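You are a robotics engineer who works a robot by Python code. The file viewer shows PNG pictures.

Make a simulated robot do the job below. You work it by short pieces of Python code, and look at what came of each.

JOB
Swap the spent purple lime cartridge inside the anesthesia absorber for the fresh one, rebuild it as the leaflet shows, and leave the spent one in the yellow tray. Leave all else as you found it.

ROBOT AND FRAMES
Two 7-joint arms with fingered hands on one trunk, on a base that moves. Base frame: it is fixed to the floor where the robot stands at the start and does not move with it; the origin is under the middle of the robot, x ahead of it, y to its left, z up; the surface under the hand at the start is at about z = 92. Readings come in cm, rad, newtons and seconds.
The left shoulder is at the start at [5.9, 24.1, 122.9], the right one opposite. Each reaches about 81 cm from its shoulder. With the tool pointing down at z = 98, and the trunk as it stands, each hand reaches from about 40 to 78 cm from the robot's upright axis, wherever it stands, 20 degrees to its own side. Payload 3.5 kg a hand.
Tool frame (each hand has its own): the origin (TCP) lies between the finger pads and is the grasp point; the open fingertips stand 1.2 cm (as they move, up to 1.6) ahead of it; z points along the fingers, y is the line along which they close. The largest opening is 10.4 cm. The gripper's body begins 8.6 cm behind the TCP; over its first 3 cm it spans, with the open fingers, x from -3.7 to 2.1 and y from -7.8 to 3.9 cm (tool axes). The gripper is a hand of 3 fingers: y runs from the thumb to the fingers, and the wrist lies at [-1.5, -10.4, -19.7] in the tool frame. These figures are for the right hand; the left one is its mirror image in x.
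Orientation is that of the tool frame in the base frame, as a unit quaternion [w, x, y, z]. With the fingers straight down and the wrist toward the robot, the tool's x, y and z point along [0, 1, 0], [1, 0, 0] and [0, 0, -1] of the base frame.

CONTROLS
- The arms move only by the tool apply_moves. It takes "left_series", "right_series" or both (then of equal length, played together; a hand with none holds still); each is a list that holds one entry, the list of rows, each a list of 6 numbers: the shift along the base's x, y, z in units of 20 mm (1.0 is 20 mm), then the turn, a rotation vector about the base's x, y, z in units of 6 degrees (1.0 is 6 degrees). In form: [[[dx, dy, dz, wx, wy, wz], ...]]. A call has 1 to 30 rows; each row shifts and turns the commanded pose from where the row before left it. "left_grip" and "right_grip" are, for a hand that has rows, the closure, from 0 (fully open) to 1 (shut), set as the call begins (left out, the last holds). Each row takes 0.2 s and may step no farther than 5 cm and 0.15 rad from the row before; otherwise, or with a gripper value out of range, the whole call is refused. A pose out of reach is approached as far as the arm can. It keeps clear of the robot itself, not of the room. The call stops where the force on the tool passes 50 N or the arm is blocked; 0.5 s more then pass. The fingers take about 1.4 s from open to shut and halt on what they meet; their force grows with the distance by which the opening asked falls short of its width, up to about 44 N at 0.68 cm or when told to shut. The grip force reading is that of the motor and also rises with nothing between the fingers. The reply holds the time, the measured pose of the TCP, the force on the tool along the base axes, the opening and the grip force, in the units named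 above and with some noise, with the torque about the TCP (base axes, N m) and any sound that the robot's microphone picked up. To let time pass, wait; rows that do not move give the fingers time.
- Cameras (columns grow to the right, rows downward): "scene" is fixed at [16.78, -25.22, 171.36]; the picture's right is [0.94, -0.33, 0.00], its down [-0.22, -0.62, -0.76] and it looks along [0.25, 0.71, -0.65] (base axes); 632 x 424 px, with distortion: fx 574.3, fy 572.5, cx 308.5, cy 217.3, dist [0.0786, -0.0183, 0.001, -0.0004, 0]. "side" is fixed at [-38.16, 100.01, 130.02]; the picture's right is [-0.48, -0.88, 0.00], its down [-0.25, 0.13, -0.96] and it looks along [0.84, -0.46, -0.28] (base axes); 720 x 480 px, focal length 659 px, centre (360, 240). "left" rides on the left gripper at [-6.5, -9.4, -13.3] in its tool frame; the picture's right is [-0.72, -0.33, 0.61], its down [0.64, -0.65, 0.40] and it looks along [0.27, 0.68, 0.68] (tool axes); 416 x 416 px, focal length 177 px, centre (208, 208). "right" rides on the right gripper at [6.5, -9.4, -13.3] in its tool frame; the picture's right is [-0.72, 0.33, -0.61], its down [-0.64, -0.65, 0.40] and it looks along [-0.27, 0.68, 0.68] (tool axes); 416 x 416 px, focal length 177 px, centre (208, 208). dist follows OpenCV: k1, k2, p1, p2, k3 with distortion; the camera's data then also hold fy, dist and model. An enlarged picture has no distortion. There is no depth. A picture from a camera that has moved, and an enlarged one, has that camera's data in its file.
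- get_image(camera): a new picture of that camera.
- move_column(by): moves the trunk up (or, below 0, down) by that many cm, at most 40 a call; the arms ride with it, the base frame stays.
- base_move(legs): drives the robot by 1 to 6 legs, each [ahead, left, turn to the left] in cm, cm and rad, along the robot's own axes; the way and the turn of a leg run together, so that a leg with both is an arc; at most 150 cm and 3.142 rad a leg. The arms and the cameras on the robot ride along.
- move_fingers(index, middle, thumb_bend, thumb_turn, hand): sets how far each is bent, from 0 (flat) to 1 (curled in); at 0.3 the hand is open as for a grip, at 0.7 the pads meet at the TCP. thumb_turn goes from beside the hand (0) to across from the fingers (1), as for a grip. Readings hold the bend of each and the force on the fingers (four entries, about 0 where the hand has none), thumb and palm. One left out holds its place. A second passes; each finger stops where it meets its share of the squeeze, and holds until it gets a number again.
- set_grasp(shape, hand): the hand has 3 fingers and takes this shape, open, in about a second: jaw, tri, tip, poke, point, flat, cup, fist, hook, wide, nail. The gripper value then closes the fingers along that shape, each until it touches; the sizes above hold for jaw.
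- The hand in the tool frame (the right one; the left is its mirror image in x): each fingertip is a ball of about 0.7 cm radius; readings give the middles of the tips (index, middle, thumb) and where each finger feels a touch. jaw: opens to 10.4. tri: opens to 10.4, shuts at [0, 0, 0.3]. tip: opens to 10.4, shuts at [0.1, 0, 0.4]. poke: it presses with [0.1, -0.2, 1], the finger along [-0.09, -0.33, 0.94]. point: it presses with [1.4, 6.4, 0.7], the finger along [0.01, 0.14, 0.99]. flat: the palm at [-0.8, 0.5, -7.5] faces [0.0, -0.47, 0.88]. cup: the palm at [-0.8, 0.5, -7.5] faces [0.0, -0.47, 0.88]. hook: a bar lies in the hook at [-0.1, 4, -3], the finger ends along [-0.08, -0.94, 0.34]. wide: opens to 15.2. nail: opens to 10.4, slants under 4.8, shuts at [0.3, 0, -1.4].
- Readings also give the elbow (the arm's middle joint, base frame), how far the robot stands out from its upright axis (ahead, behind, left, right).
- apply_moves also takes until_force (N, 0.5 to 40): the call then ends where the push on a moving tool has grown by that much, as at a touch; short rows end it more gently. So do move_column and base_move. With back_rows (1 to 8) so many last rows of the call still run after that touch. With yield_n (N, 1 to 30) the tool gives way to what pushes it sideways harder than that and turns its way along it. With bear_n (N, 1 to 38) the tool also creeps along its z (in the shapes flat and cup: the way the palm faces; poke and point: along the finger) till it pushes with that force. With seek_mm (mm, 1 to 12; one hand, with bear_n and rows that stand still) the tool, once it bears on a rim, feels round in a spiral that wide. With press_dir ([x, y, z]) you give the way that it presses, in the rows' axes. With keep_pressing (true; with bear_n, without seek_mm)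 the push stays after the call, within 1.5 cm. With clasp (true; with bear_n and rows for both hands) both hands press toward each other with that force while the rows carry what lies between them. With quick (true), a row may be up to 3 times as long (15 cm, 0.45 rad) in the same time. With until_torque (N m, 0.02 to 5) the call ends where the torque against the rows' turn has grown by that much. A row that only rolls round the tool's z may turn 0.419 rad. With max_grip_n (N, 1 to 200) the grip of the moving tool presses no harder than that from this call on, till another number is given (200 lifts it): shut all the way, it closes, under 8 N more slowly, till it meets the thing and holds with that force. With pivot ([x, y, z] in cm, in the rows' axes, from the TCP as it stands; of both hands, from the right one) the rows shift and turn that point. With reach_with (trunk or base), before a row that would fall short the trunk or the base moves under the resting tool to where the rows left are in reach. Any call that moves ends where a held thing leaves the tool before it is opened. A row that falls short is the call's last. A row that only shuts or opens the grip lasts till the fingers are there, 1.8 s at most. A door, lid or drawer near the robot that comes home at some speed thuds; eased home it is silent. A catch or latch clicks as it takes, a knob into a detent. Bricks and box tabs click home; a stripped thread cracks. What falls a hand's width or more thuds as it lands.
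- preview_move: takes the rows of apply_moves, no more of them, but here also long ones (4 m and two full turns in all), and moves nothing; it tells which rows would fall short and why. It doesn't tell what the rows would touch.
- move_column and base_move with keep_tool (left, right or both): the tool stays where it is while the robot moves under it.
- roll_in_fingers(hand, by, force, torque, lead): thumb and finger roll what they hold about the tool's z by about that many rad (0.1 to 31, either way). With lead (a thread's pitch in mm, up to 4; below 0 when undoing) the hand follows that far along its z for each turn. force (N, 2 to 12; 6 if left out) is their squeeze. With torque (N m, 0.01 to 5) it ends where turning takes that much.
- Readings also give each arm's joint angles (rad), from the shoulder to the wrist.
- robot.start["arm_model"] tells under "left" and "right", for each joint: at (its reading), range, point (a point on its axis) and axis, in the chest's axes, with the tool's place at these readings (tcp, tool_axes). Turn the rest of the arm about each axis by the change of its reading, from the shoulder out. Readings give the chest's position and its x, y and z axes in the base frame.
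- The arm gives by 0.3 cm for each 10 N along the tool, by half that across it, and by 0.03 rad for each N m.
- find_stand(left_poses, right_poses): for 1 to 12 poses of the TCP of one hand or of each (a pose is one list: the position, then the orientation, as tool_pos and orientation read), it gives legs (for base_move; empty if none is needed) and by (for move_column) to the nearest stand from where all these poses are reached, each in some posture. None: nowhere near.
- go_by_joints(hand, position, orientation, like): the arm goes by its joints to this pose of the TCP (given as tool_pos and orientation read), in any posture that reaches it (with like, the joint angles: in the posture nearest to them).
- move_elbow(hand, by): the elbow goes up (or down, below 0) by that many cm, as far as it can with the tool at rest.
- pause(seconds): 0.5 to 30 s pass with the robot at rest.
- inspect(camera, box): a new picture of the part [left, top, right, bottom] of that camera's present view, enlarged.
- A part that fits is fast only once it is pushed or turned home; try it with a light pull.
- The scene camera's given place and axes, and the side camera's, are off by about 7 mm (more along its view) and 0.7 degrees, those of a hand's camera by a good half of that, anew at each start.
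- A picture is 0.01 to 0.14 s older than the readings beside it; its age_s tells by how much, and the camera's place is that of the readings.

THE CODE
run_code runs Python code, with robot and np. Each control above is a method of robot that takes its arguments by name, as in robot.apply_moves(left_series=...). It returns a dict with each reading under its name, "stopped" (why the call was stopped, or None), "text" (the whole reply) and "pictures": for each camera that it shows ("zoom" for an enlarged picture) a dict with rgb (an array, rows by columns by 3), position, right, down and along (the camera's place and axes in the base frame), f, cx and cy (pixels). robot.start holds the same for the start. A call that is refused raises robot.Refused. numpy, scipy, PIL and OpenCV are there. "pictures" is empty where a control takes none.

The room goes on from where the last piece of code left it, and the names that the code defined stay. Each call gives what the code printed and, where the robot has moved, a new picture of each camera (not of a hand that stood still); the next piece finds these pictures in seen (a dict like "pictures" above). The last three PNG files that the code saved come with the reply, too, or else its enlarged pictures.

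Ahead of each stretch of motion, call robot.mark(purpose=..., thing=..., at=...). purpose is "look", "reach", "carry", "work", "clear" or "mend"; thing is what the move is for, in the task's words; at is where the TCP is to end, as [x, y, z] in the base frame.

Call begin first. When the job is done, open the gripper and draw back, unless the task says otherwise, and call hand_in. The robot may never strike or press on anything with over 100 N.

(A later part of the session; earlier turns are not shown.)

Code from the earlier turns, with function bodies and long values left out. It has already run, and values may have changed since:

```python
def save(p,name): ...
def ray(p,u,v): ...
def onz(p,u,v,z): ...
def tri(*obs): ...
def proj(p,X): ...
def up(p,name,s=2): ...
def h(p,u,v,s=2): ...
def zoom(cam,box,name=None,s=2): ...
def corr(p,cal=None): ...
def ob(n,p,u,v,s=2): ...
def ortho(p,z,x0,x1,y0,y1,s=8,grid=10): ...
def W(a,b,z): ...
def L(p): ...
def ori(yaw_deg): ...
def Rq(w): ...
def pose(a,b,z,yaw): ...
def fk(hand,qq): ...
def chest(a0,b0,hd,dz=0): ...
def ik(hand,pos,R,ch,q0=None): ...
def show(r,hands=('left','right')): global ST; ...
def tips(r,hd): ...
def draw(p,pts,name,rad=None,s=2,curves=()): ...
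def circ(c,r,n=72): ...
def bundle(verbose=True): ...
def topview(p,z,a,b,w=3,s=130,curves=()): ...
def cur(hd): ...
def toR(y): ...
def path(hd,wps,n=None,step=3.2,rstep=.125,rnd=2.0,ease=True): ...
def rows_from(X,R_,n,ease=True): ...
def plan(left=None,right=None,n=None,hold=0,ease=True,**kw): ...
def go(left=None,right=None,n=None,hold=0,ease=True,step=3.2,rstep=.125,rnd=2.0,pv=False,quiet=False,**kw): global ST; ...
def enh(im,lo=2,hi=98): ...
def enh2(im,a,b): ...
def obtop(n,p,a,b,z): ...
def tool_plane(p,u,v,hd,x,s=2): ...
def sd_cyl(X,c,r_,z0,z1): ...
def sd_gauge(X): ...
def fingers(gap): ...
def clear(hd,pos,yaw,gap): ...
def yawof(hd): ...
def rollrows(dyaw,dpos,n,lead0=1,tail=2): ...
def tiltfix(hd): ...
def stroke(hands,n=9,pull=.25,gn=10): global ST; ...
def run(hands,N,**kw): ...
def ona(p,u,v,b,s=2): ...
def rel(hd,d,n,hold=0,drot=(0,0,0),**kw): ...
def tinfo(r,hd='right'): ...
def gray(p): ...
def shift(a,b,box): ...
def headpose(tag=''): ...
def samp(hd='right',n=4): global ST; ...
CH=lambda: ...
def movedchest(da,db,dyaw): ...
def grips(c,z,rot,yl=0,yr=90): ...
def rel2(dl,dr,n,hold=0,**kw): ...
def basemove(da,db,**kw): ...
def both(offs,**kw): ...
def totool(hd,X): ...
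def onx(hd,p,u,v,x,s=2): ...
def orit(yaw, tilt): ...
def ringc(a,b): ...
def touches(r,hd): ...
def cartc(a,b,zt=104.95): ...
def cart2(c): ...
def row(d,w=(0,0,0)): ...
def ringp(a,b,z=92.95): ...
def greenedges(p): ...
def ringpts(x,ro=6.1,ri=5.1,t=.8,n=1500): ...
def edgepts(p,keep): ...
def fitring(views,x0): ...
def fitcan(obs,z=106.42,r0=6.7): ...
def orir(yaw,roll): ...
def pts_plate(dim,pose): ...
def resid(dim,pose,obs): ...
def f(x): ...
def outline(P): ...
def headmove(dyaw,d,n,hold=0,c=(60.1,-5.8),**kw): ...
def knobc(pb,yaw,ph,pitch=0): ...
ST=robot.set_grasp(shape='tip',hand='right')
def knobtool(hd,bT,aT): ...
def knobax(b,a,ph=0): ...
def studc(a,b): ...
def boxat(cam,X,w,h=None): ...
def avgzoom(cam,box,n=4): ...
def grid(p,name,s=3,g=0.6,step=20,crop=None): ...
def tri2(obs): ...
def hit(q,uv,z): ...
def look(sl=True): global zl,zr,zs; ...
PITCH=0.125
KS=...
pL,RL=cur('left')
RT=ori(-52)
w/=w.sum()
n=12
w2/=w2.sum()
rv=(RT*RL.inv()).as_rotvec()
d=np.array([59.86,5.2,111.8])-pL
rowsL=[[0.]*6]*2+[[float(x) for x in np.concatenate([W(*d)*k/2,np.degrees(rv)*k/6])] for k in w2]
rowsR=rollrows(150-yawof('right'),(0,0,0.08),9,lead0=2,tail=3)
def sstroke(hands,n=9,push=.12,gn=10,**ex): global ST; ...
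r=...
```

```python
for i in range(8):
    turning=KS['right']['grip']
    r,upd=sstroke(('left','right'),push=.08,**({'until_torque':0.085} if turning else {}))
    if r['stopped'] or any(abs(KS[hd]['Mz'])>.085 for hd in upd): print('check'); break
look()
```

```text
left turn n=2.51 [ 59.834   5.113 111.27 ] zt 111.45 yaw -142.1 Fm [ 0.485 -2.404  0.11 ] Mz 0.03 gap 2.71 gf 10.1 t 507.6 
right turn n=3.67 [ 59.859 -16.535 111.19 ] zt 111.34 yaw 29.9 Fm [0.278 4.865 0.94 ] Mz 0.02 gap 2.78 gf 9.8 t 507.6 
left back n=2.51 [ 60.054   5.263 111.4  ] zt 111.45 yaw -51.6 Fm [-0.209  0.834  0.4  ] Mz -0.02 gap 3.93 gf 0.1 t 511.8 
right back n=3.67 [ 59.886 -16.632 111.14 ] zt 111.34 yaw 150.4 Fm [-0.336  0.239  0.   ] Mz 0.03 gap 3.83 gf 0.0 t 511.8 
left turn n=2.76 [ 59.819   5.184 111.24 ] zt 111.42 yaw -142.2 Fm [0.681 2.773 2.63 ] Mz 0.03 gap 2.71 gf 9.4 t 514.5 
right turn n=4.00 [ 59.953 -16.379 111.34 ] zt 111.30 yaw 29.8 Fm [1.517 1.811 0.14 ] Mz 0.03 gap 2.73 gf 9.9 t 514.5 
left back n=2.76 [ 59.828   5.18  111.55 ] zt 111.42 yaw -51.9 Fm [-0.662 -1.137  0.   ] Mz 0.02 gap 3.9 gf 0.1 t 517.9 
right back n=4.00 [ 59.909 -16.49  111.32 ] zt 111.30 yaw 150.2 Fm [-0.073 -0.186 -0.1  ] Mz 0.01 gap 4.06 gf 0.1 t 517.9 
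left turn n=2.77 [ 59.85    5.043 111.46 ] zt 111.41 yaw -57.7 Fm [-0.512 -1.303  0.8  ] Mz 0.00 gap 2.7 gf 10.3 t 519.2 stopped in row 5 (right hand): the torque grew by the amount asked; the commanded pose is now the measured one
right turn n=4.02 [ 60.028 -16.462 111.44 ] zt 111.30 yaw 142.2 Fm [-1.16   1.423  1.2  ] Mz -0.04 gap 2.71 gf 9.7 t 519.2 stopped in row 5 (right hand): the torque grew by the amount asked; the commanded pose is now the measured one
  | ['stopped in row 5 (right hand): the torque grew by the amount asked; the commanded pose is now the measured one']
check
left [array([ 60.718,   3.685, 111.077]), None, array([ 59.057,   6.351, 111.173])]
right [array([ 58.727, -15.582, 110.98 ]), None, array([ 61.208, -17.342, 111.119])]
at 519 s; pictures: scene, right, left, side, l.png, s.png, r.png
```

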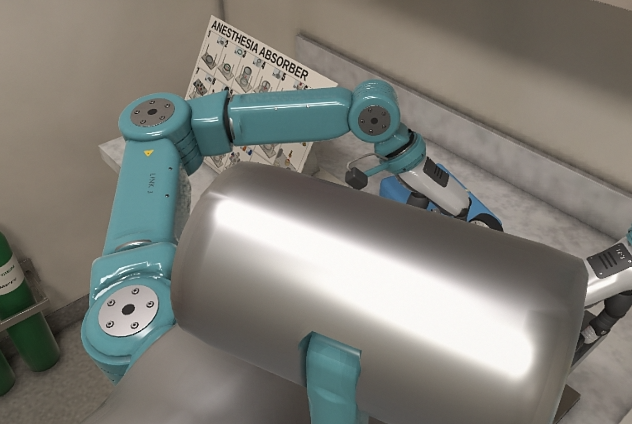

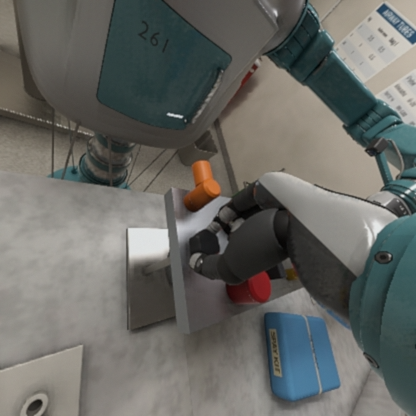

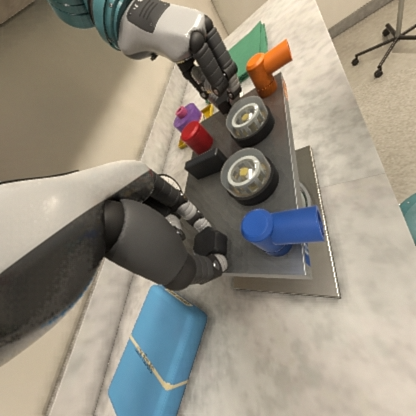

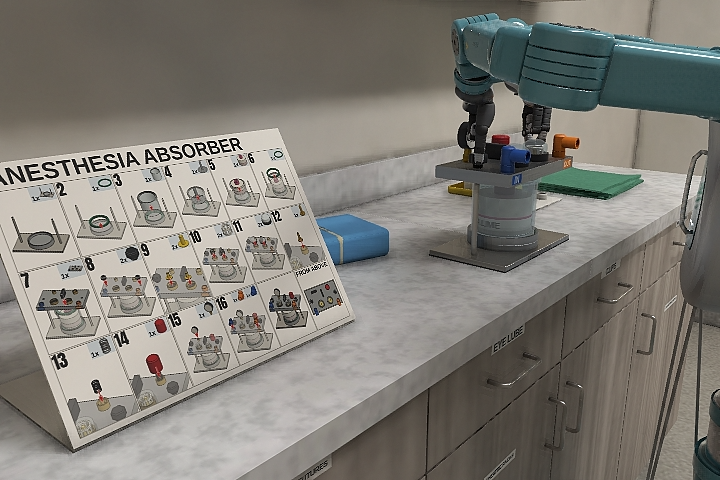

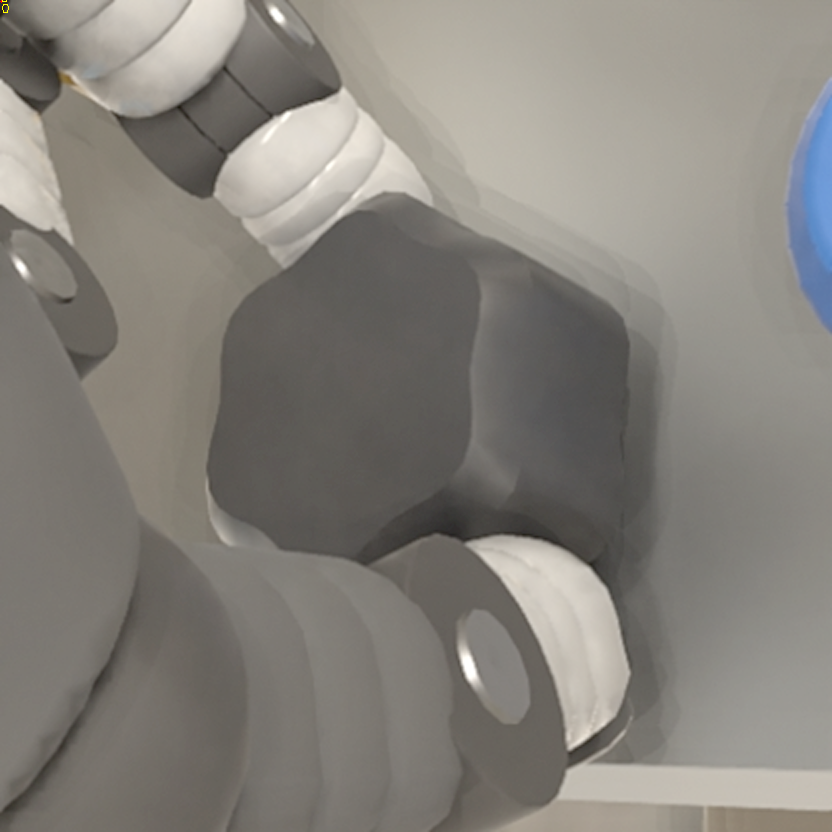

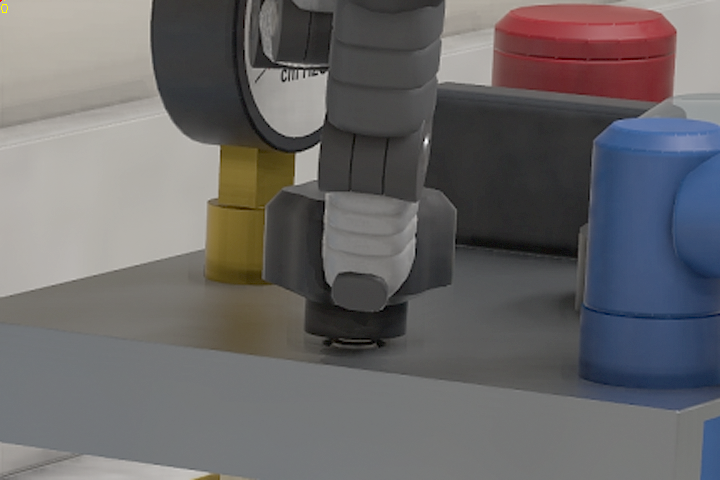

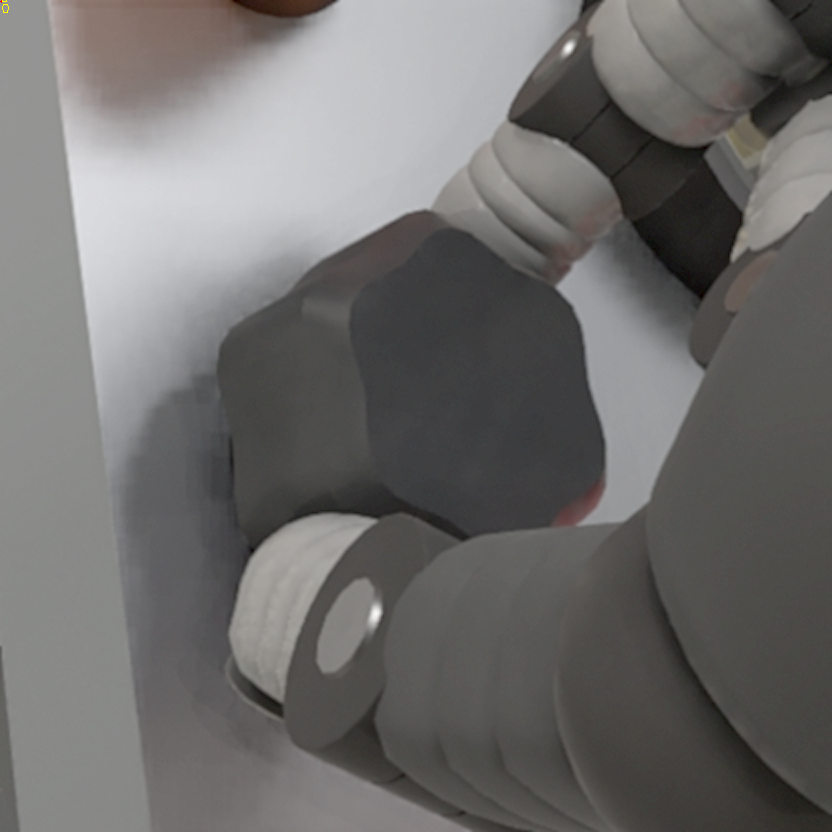

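```python
def cont(hands,n=9,push=.05,gn=10,**ex):
    global ST
    kw={}; y0={}
    for hd in hands:
        k=KS[hd]; y0[hd]=yawof(hd); dy=k['lo']-y0[hd]
        kw[hd+'_series']=[rollrows(dy,(0,0,PITCH*dy/360-push),n,lead0=0,tail=2)]
    r=robot.apply_moves(max_grip_n=gn,**kw,**ex); show(r,hands)
    for hd in hands:
        k=KS[hd]; dt=(y0[hd]-yawof(hd))/360; k['turns']+=dt; k['z']-=PITCH*dt; print(hd,'n %.2f'%k['turns'])
    return r
r=cont(('left','right'),until_torque=0.13)
look()
```

```text
t 521.9 stopped: None
left L [ 59.887   5.275 111.29 ] yaw -142.1 z [-0.001, -0.002, -1.0] F [-0.073 -0.186  0.   ] M [-0.017 -0.015  0.   ] gap 2.62 gf 4.5 ff [4.3, 0.0, 0.1, 0.1, 3.4, 0.1]
   tips [[0.1, 2.23, 0.39], [0.78, -0.37, -5.73], [-0.02, -2.1, 0.24]] q [1.74, 0.47, -1.44, 1.09, 2.19, -1.95, -1.8]
right L [ 59.867 -16.517 111.27 ] yaw 30.4 z [-0.008, -0.001, -1.0] F [ 1.642  1.719 -0.1  ] M [0.03  0.021 0.02 ] gap 2.74 gf 9.2 ff [7.3, 0.1, 0.1, 0.0, 5.4, 0.0]
   tips [[-0.02, 2.05, 0.36], [-0.78, -0.22, -5.88], [-0.05, -2.03, 0.33]] q [2.2, 0.51, -1.92, 2.06, 1.32, -1.02, 1.28]
  | left joints allow a turn about the tool's z of: [1.047, -4.887] / right joints allow a turn about the tool's z of: [2.618, -3.491] / stops so far: 1, the hardest at 89 N
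left n 3.01
right n 4.33
left [array([ 58.564,   4.206, 110.913]), None, array([ 61.033,   6.244, 110.927])]
right [array([ 61.283, -15.754, 110.878]), None, array([ 58.606, -17.277, 111.031])]
at 522 s; pictures: scene, right, left, side, l.png, s.png, r.png
```

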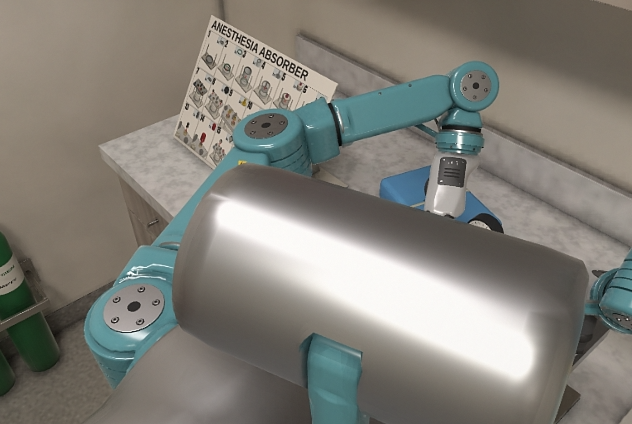

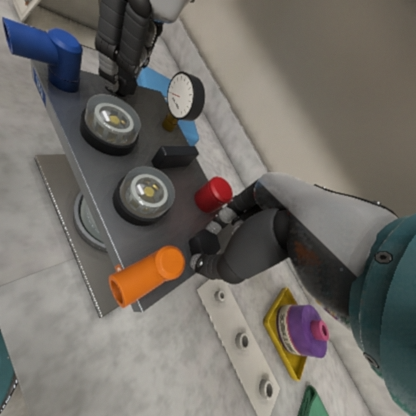

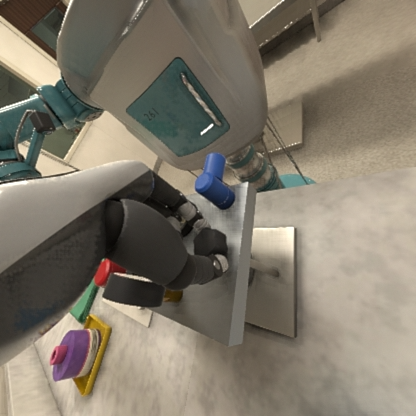

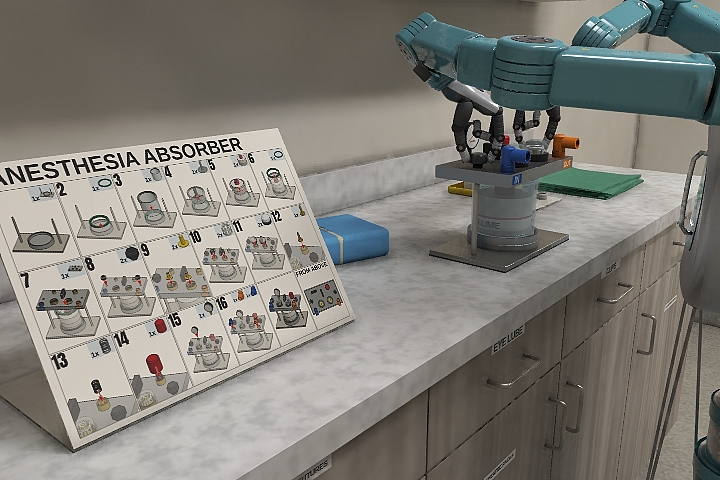

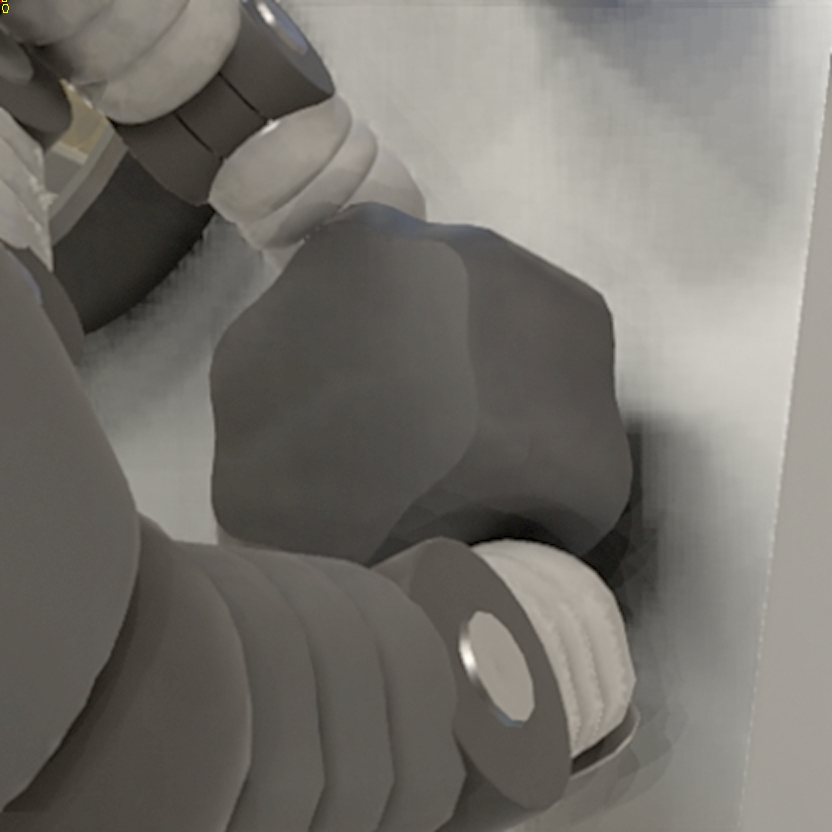

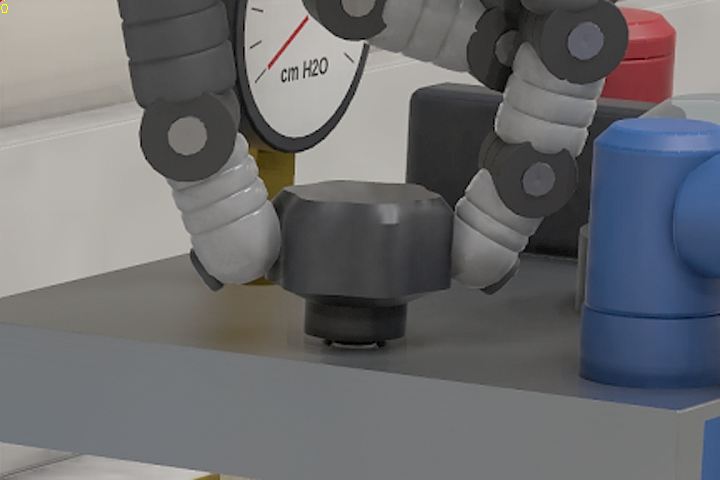

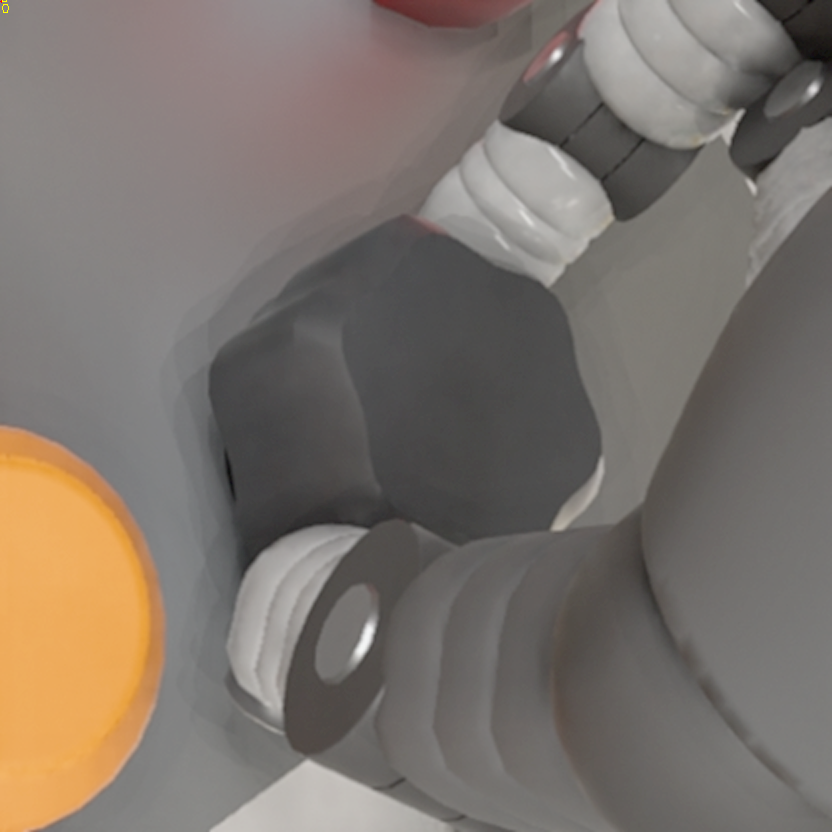

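```python
for i in range(8):
    turning=KS['right']['grip']
    r,upd=sstroke(('left','right'),push=.06,gn=15,**({'until_torque':0.12} if turning else {}))
    if r['stopped'] or any(abs(KS[hd]['Mz'])>.085 for hd in upd): print('check'); break
show(r); look()
```

```text
left back n=3.01 [ 59.894   5.101 111.45 ] zt 111.38 yaw -52.2 Fm [-0.017 -0.316 -0.7  ] Mz 0.01 gap 3.86 gf 0.0 t 525.3 
right back n=4.33 [ 59.862 -16.418 111.26 ] zt 111.26 yaw 149.6 Fm [ 0.482  0.133 -0.4  ] Mz -0.01 gap 3.93 gf 0.1 t 525.3 
left turn n=3.06 [ 59.846   5.088 111.42 ] zt 111.38 yaw -70.6 Fm [0.293 0.745 0.8  ] Mz -0.05 gap 2.36 gf 14.9 t 526.9 stopped in row 6 (right hand): the torque grew by the amount asked; the commanded pose is now the measured one
right turn n=4.40 [ 59.877 -16.381 111.23 ] zt 111.25 yaw 125.3 Fm [1.05  1.306 0.2  ] Mz -0.01 gap 2.57 gf 15.3 t 526.9 stopped in row 6 (right hand): the torque grew by the amount asked; the commanded pose is now the measured one
  | ['stopped in row 6 (right hand): the torque grew by the amount asked; the commanded pose is now the measured one']
check
t 526.9 stopped: stopped in row 6 (right hand): the torque grew by the amount asked; the commanded pose is now the measured one
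left L [ 59.846   5.088 111.42 ] yaw -70.6 z [-0.006, -0.006, -1.0] F [0.293 0.745 0.8  ] M [-0.009  0.004 -0.05 ] gap 2.36 gf 14.9 ff [14.2, 0.1, 0.0, 0.0, 14.3, 0.0]
   tips [[0.05, 1.96, 0.4], [0.85, -0.32, -5.4], [0.07, -1.94, 0.29]] q [1.82, 0.9, -1.54, 1.71, 2.03, -1.15, -0.59]
right L [ 59.877 -16.381 111.23 ] yaw 125.3 z [0.004, -0.014, -1.0] F [1.05  1.306 0.2  ] M [ 0.032 -0.002 -0.01 ] gap 2.57 gf 15.3 ff [14.4, 0.0, 0.1, 0.0, 13.0, 0.0]
   tips [[0.01, 1.96, 0.5], [-0.99, -0.4, -5.44], [0.06, -2.14, 0.26]] q [1.81, 0.43, -1.54, 1.4, 2.24, -1.38, -1.11]
  | left joints allow a turn about the tool's z of: [2.269, -3.665] / right joints allow a turn about the tool's z of: [4.189, -1.745] / stops so far: 1, the hardest at 89 N / stopped in row 6 (right hand): the torque grew by the amount asked; the commanded pose is now the measured one
left [array([ 60.365,   3.573, 111.026]), None, array([ 59.467,   6.575, 111.134])]
right [array([ 59.008, -15.105, 110.729]), None, array([ 60.756, -17.834, 110.973])]
at 527 s; pictures: scene, right, left, side, l.png, s.png, r.png
```

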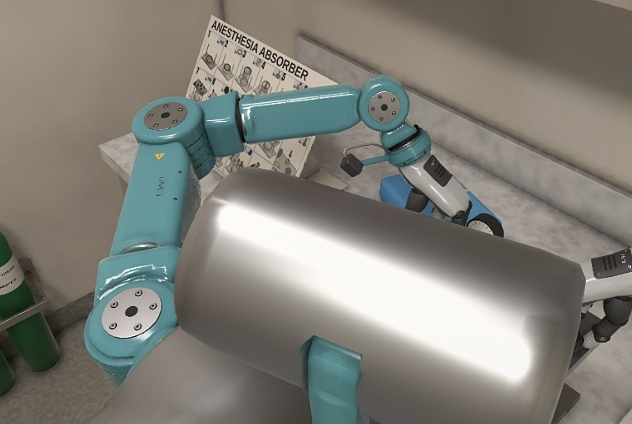

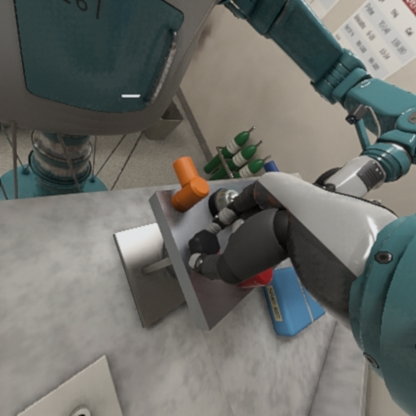

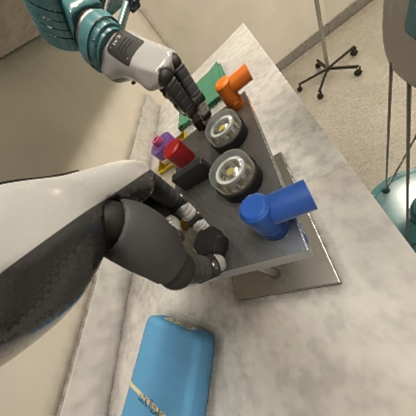

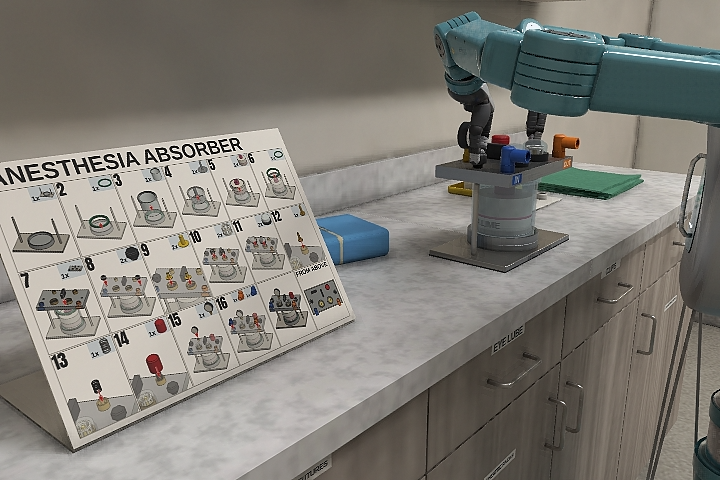

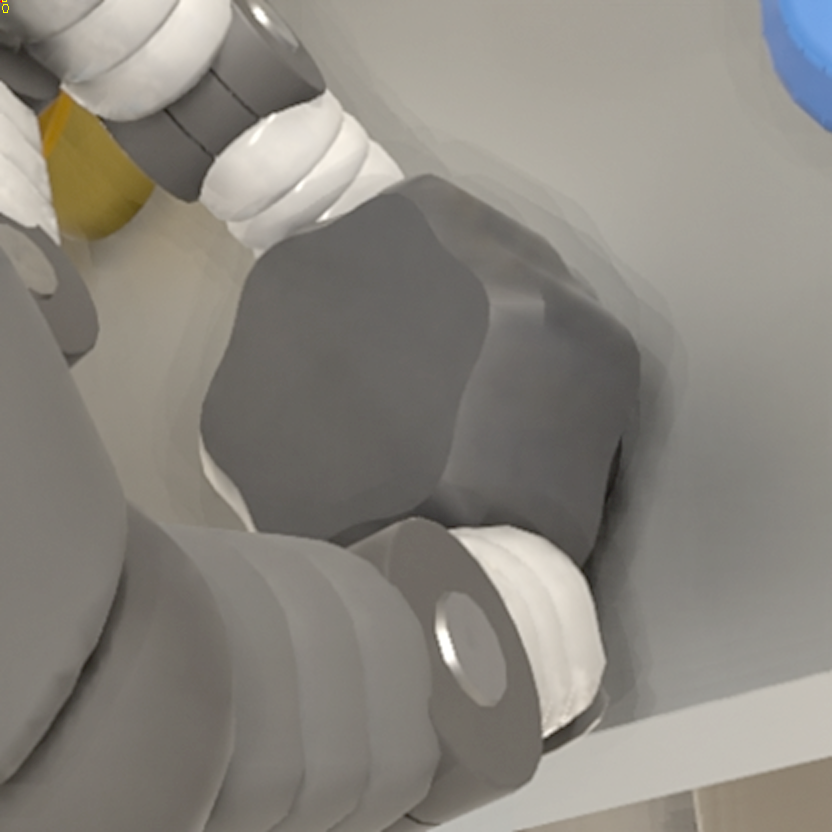

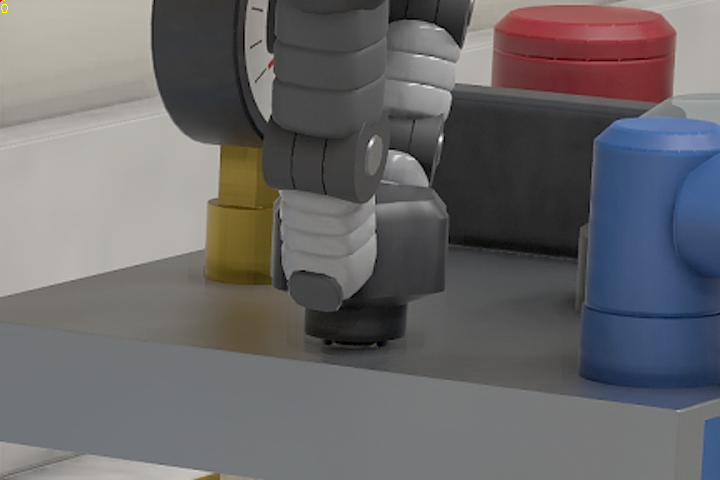

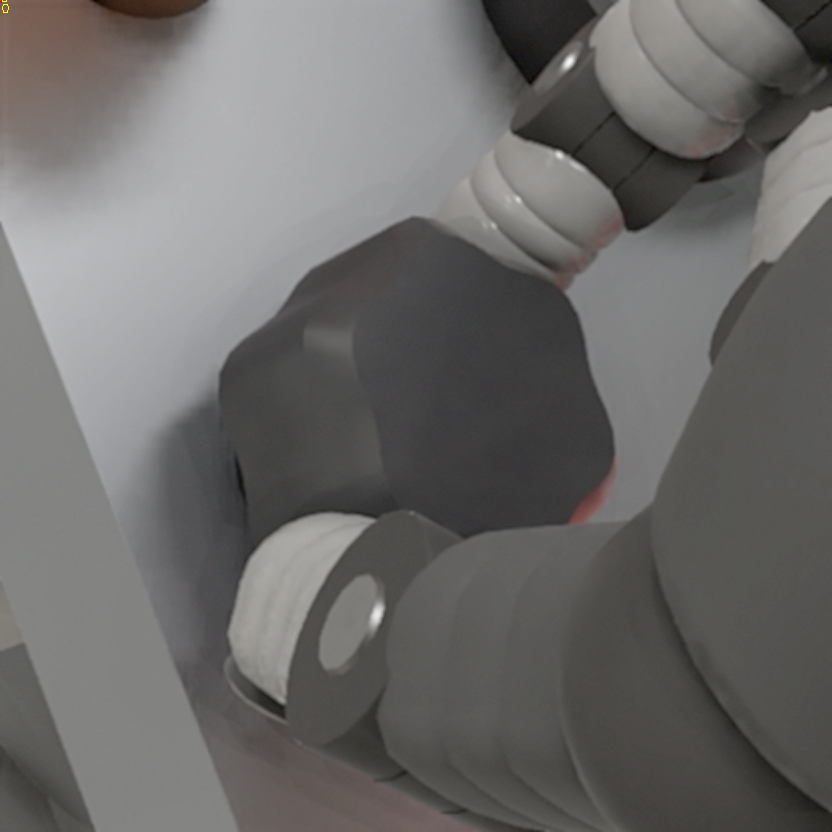

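```python
def gapL():
    p=avgzoom('side',boxat('side',W(59.87,5.2,109.6),36,24),4); return p
r=cont(('left',),n=7,gn=16,until_torque=0.14)
if not r['stopped']:
    for i in range(8):
        turning=KS['left']['grip']
        r,upd=sstroke(('left',),n=8 if turning else 6,push=.05,gn=16,**({'until_torque':0.14} if turning else {}))
        if r['stopped'] or any(abs(KS[hd]['Mz'])>.09 for hd in upd): print('check'); break
show(r); look()
```

```text
t 528.9 stopped: None
left L [ 59.871   5.099 111.4  ] yaw -142.2 z [-0.011, -0.002, -1.0] F [ 1.725 -2.719  0.   ] M [-0.02  -0.024  0.04 ] gap 2.39 gf 15.7 ff [14.6, 0.1, 0.0, 0.0, 15.1, 0.0]
   tips [[0.05, 1.96, 0.4], [0.78, -0.1, -5.98], [-0.04, -1.98, 0.34]] q [1.74, 0.46, -1.45, 1.07, 2.2, -1.96, -1.81]
  | left joints allow a turn about the tool's z of: [1.047, -4.887] / stops so far: 1, the hardest at 89 N
left n 3.26
left back n=3.26 [ 59.988   5.15  111.25 ] zt 111.35 yaw -51.9 Fm [-0.495 -0.987  0.3  ] Mz -0.01 gap 3.71 gf 0.1 t 531.8 
left turn n=3.45 [ 59.786   5.1   111.3  ] zt 111.33 yaw -119.0 Fm [1.243 0.156 0.8  ] Mz -0.02 gap 2.49 gf 16.3 t 534.5 stopped in row 10 (left hand): the torque grew by the amount asked; the commanded pose is now the measured one
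  | ['stopped in row 10 (left hand): the torque grew by the amount asked; the commanded pose is now the measured one']
check
t 534.5 stopped: stopped in row 10 (left hand): the torque grew by the amount asked; the commanded pose is now the measured one
left L [ 59.786   5.1   111.3  ] yaw -119.0 z [0.002, -0.005, -1.0] F [1.243 0.156 0.8  ] M [-0.02  -0.024 -0.02 ] gap 2.49 gf 16.3 ff [15.5, 0.0, 0.0, 0.0, 15.2, 0.0]
   tips [[-0.1, 1.96, 0.39], [0.93, -0.28, -5.8], [0.06, -2.16, 0.34]] q [1.75, 0.62, -1.45, 1.27, 2.24, -1.69, -1.44]
right L [ 59.834 -16.407 111.24 ] yaw 125.3 z [0.001, -0.012, -1.0] F [-4.597  1.699  0.7  ] M [ 0.002 -0.022 -0.02 ] gap 2.45 gf 15.3 ff [15.5, 0.0, 0.0, 0.0, 12.3, 0.0]
   tips [[0.01, 1.96, 0.5], [-0.97, -0.16, -5.94], [-0.14, -2.07, 0.37]] q [1.83, 0.43, -1.57, 1.41, 2.26, -1.37, -1.11]
  | left joints allow a turn about the tool's z of: [1.571, -4.538] / stops so far: 1, the hardest at 89 N / stopped in row 10 (left hand): the torque grew by the amount asked; the commanded pose is now the measured one
left [array([ 58.959,   3.854, 110.985]), None, array([ 60.594,   6.492, 110.974])]
right [array([ 58.974, -15.16 , 110.774]), None, array([ 60.836, -17.601, 110.946])]
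at 534 s; pictures: scene, left, side, l.png, s.png, r.png
```

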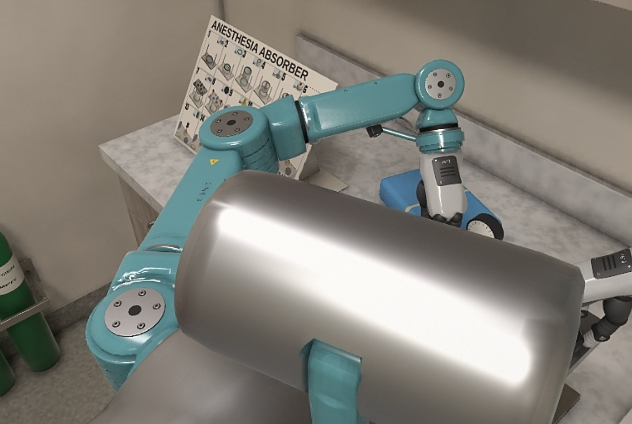

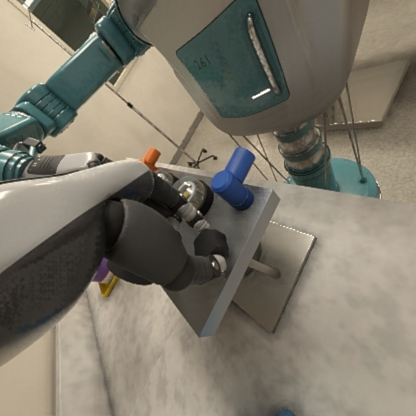

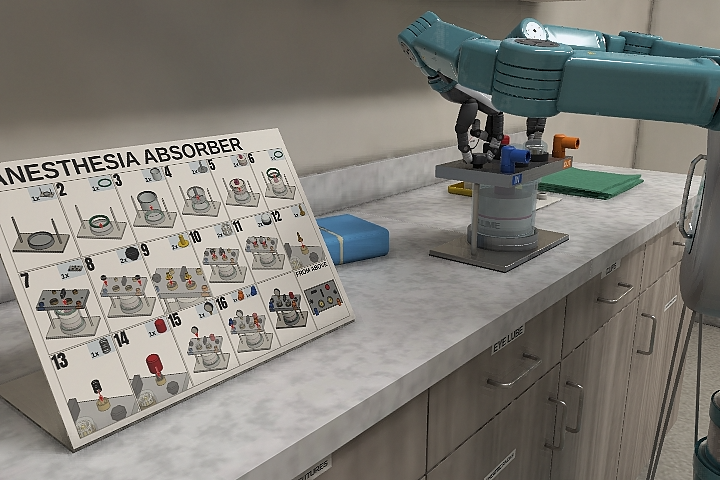

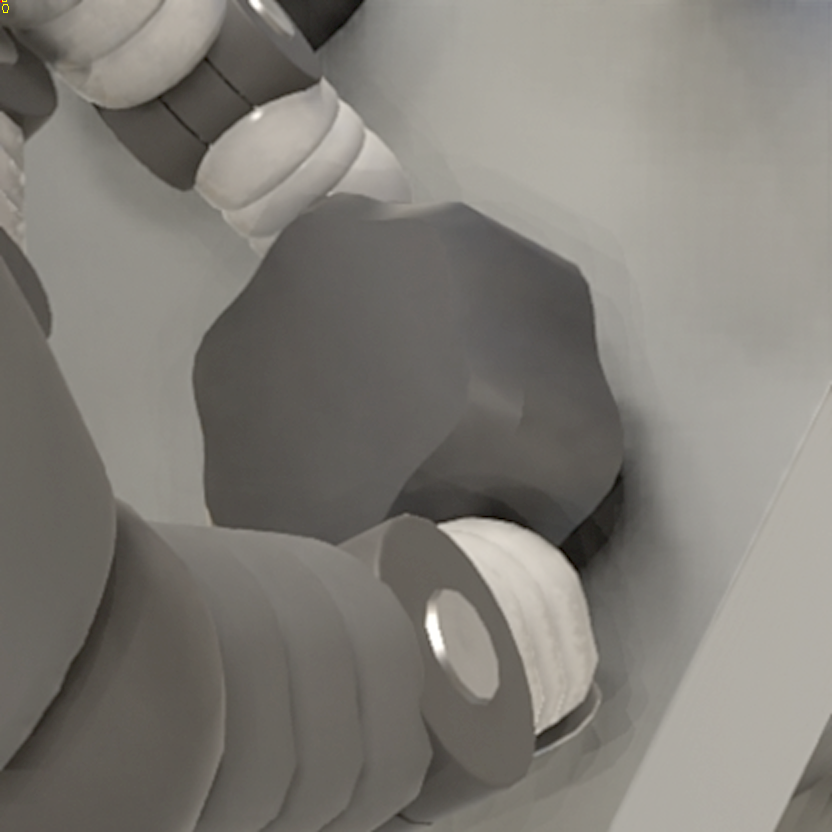

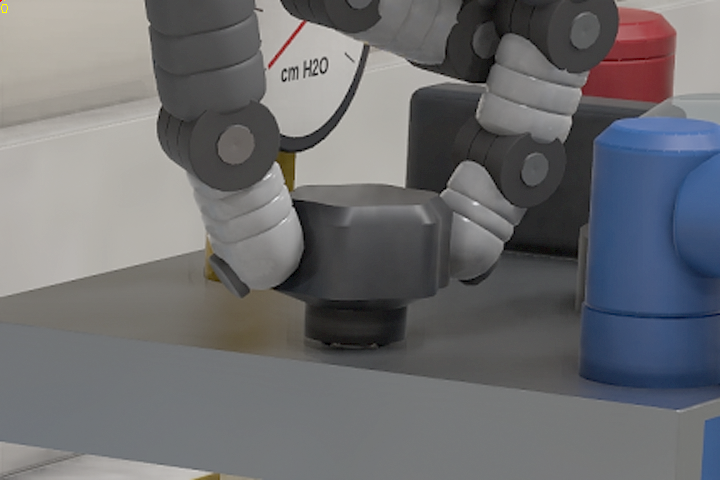

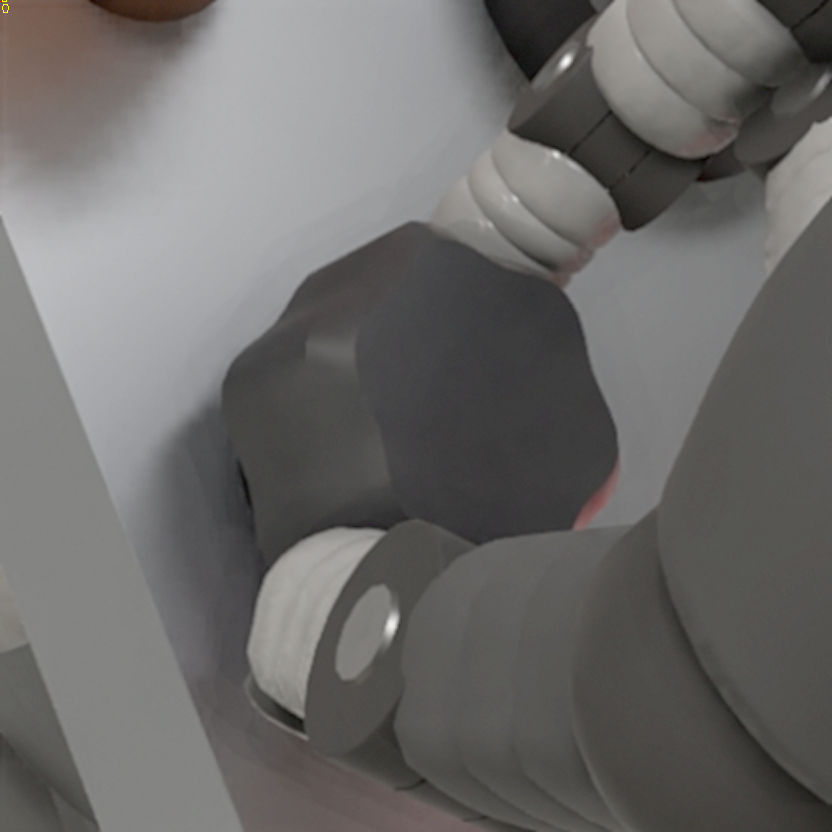

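```python
def gapshow(name='s.png'):
    p=avgzoom('side',boxat('side',W(59.87,5.2,109.9),36,24),6); grid(p,name,1,g=0.45,step=1000); return p
r=cont(('left',),n=3,gn=18,until_torque=0.2)
if not r['stopped']:
    for i in range(6):
        turning=KS['left']['grip']
        r,upd=sstroke(('left',),n=8 if turning else 6,push=.05,gn=18,**({'until_torque':0.2} if turning else {}))
        if r['stopped'] or any(abs(KS[hd]['Mz'])>.1 for hd in upd): print('check'); break
show(r); look(); gapshow('r.png')
```

```text
t 535.6 stopped: None
left L [ 59.803   5.115 111.33 ] yaw -141.9 z [-0.002, -0.006, -1.0] F [ 0.149 -3.175  1.2  ] M [-0.058 -0.01   0.06 ] gap 2.31 gf 18.0 ff [17.8, 0.0, 0.0, 0.0, 15.6, 0.1]
   tips [[-0.01, 1.9, 0.35], [0.81, -0.13, -5.89], [-0.11, -2.09, 0.26]] q [1.76, 0.47, -1.46, 1.09, 2.22, -1.94, -1.8]
  | left joints allow a turn about the tool's z of: [1.047, -4.887] / stops so far: 1, the hardest at 89 N
left n 3.51
left back n=3.51 [ 59.808   5.102 111.42 ] zt 111.32 yaw -52.0 Fm [-0.462 -0.356 -0.4  ] Mz 0.02 gap 4.07 gf 0.1 t 538.3 
left turn n=3.76 [ 59.874   5.324 111.29 ] zt 111.29 yaw -142.2 Fm [ 3.417 -1.01   0.38 ] Mz 0.02 gap 2.54 gf 18.1 t 540.8 
left back n=3.76 [ 59.987   5.365 111.3  ] zt 111.29 yaw -51.9 Fm [ 0.891  0.08  -0.3  ] Mz 0.03 gap 4.0 gf 0.0 t 544.3 
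left turn n=4.01 [ 59.838   5.177 111.16 ] zt 111.26 yaw -141.9 Fm [1.762 0.93  1.44 ] Mz 0.02 gap 2.58 gf 17.8 t 547.3 
left back n=4.01 [ 59.724   5.243 111.25 ] zt 111.26 yaw -52.1 Fm [ 0.602 -1.203 -0.3  ] Mz 0.07 gap 3.99 gf 0.0 t 550.0 
left turn n=4.26 [ 59.828   5.18  111.26 ] zt 111.23 yaw -142.1 Fm [0.484 0.358 0.25 ] Mz 0.01 gap 2.7 gf 17.5 t 552.5 
t 552.5 stopped: None
left L [ 59.828   5.18  111.26 ] yaw -142.1 z [-0.001, 0.006, -1.0] F [ 0.688 -0.163  0.   ] M [-0.007 -0.019  0.01 ] gap 2.7 gf 17.5 ff [15.6, 0.0, 0.0, 0.0, 16.0, 0.0]
   tips [[-0.13, 1.99, 0.45], [0.83, -0.33, -5.84], [-0.06, -1.99, 0.27]] q [1.73, 0.46, -1.43, 1.09, 2.17, -1.95, -1.79]
right L [ 59.866 -16.409 111.23 ] yaw 125.4 z [0.002, -0.016, -1.0] F [-0.186  0.073 -0.2  ] M [0.031 0.052 0.02 ] gap 2.55 gf 14.4 ff [14.4, 0.1, 0.0, 0.0, 13.5, 0.0]
   tips [[0.01, 1.96, 0.5], [-0.97, -0.16, -5.94], [-0.03, -2.09, 0.37]] q [1.83, 0.43, -1.58, 1.4, 2.27, -1.36, -1.12]
  | left joints allow a turn about the tool's z of: [1.047, -4.887] / stops so far: 1, the hardest at 89 N
left [array([ 58.488,   4.316, 110.816]), None, array([ 61.058,   6.077, 110.974])]
right [array([ 58.979, -15.22 , 110.729]), None, array([ 60.828, -17.73 , 110.963])]
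at 553 s; pictures: scene, left, side, l.png, s.png, r.png
```

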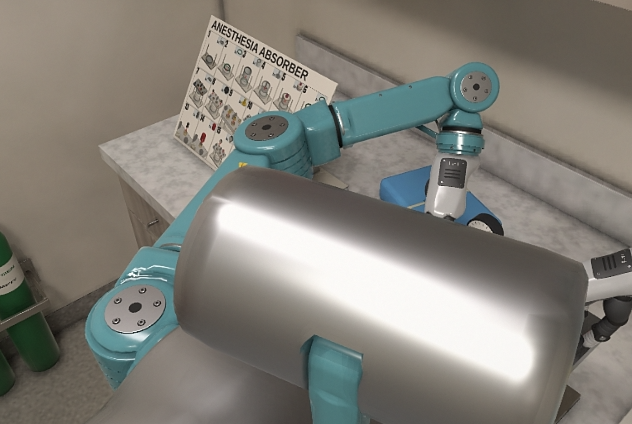

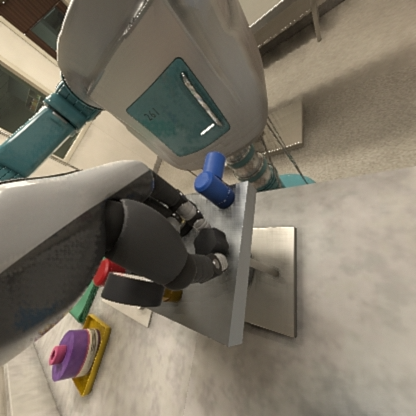

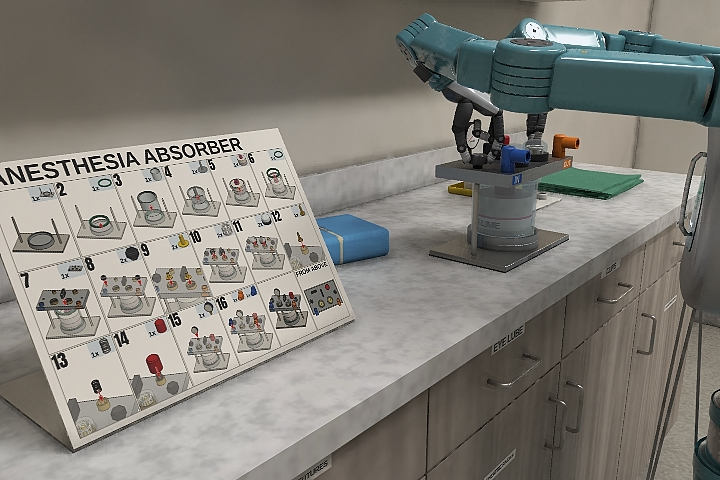

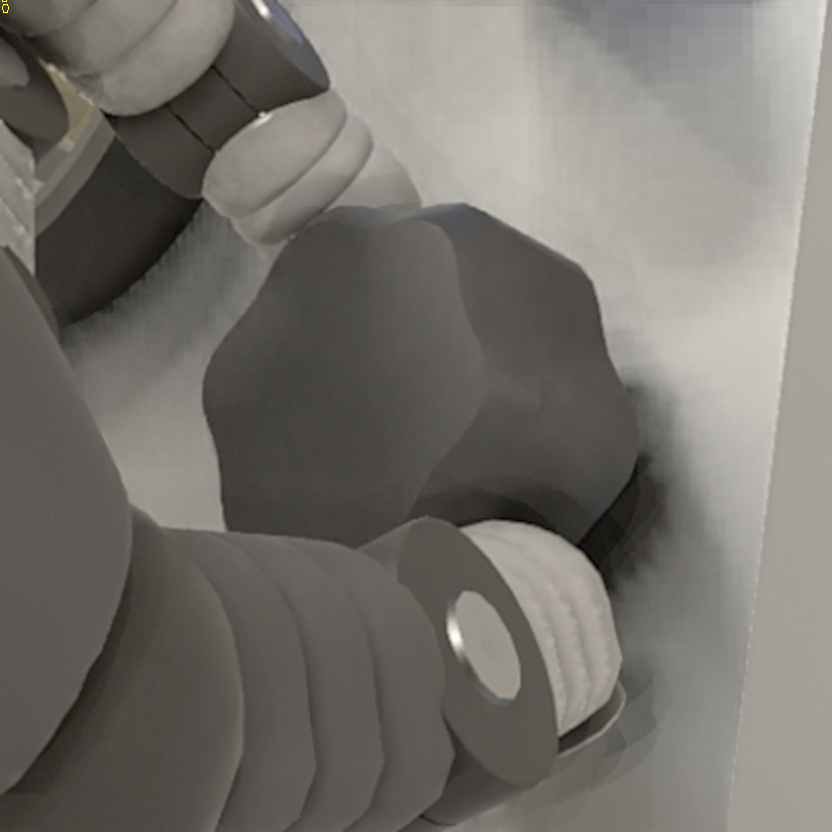

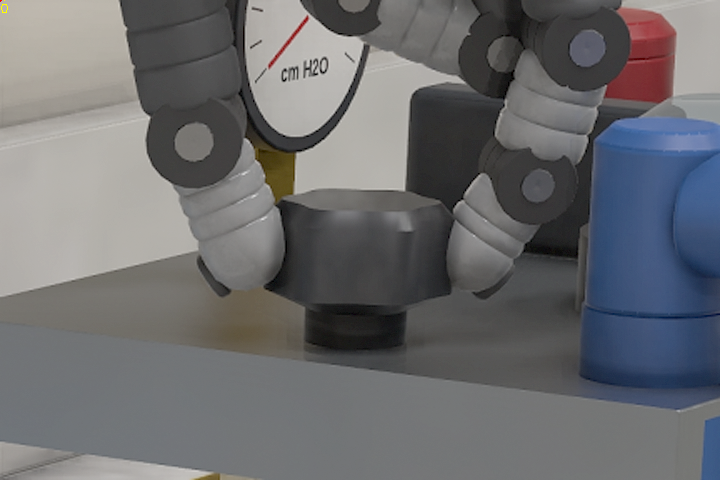

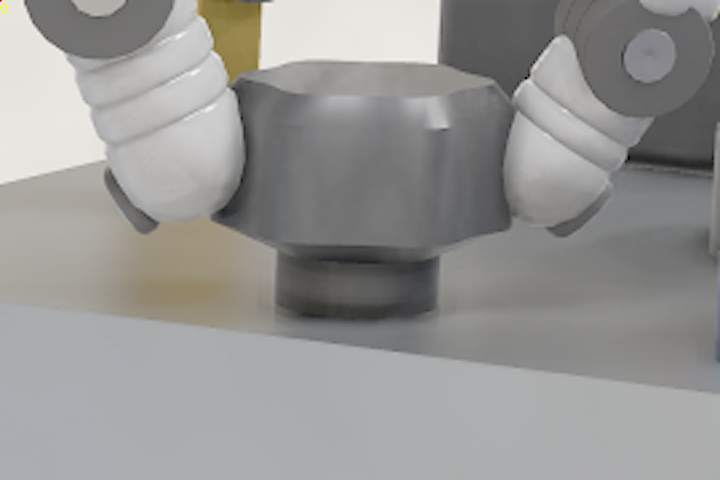

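```python
y0=yawof('right'); dy=30-y0
rowsR=rollrows(dy,(0,0,PITCH*dy/360-.02),10,lead0=0,tail=1)
rowsL=rollrows(-52-yawof('left'),(0,0,.05),6,lead0=1,tail=4)
r=robot.apply_moves(left_series=[rowsL],right_series=[rowsR],left_grip=.62,max_grip_n=18,until_torque=0.2); show(r)
KS['left']['grip']=True
dt=(y0-yawof('right'))/360; KS['right']['turns']+=dt; KS['right']['z']-=PITCH*dt; print(KS)
look()
```

```text
t 554.9 stopped: None
left L [ 59.789   5.163 111.25 ] yaw -52.0 z [-0.006, 0.001, -1.0] F [ 0.279 -0.11   0.7  ] M [ 0.011 -0.026  0.02 ] gap 3.96 gf 0.1 ff [0.0, 0.1, 0.1, 0.0, 0.0, 0.0]
   tips [[-0.04, 2.74, 0.4], [0.9, -0.41, -4.81], [0.01, -2.79, 0.31]] q [1.82, 0.96, -1.54, 1.87, 1.78, -1.06, -0.12]
right L [ 59.936 -16.394 111.16 ] yaw 29.9 z [-0.006, 0.002, -1.0] F [ 1.542 -0.176  2.4  ] M [ 0.019 -0.061  0.12 ] gap 2.49 gf 17.9 ff [17.8, 0.0, 0.0, 0.0, 16.6, 0.0]
   tips [[0.19, 1.85, 0.43], [-0.97, -0.16, -5.94], [-0.1, -2.01, 0.21]] q [2.31, 0.46, -2.03, 2.06, 1.36, -0.92, 1.31]
  | left joints allow a turn about the tool's z of: [2.618, -3.316] / right joints allow a turn about the tool's z of: [2.618, -3.491] / stops so far: 1, the hardest at 89 N
{'right': {'c': array([ 59.92, -16.53]), 'z': np.float64(111.21819381316745), 'lo': 30, 'hi': 150, 'turns': np.float64(4.6667468113893396), 'grip': False, 'Fz': np.float64(0.2), 'Mz': -0.01}, 'left': {'c': array([59.86,  5.2 ]), 'z': np.float64(111.22750549045075), 'lo': -142, 'hi': -52, 'turns': np.float64(4.25995607639404), 'grip': True, 'Fz': np.float64(0.25), 'Mz': 0.01}}
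left [None, None, None]
right [array([ 61.283, -15.548, 110.844]), None, array([ 58.591, -17.144, 111.016])]
at 555 s; pictures: scene, right, left, side, l.png, s.png, r.png
```

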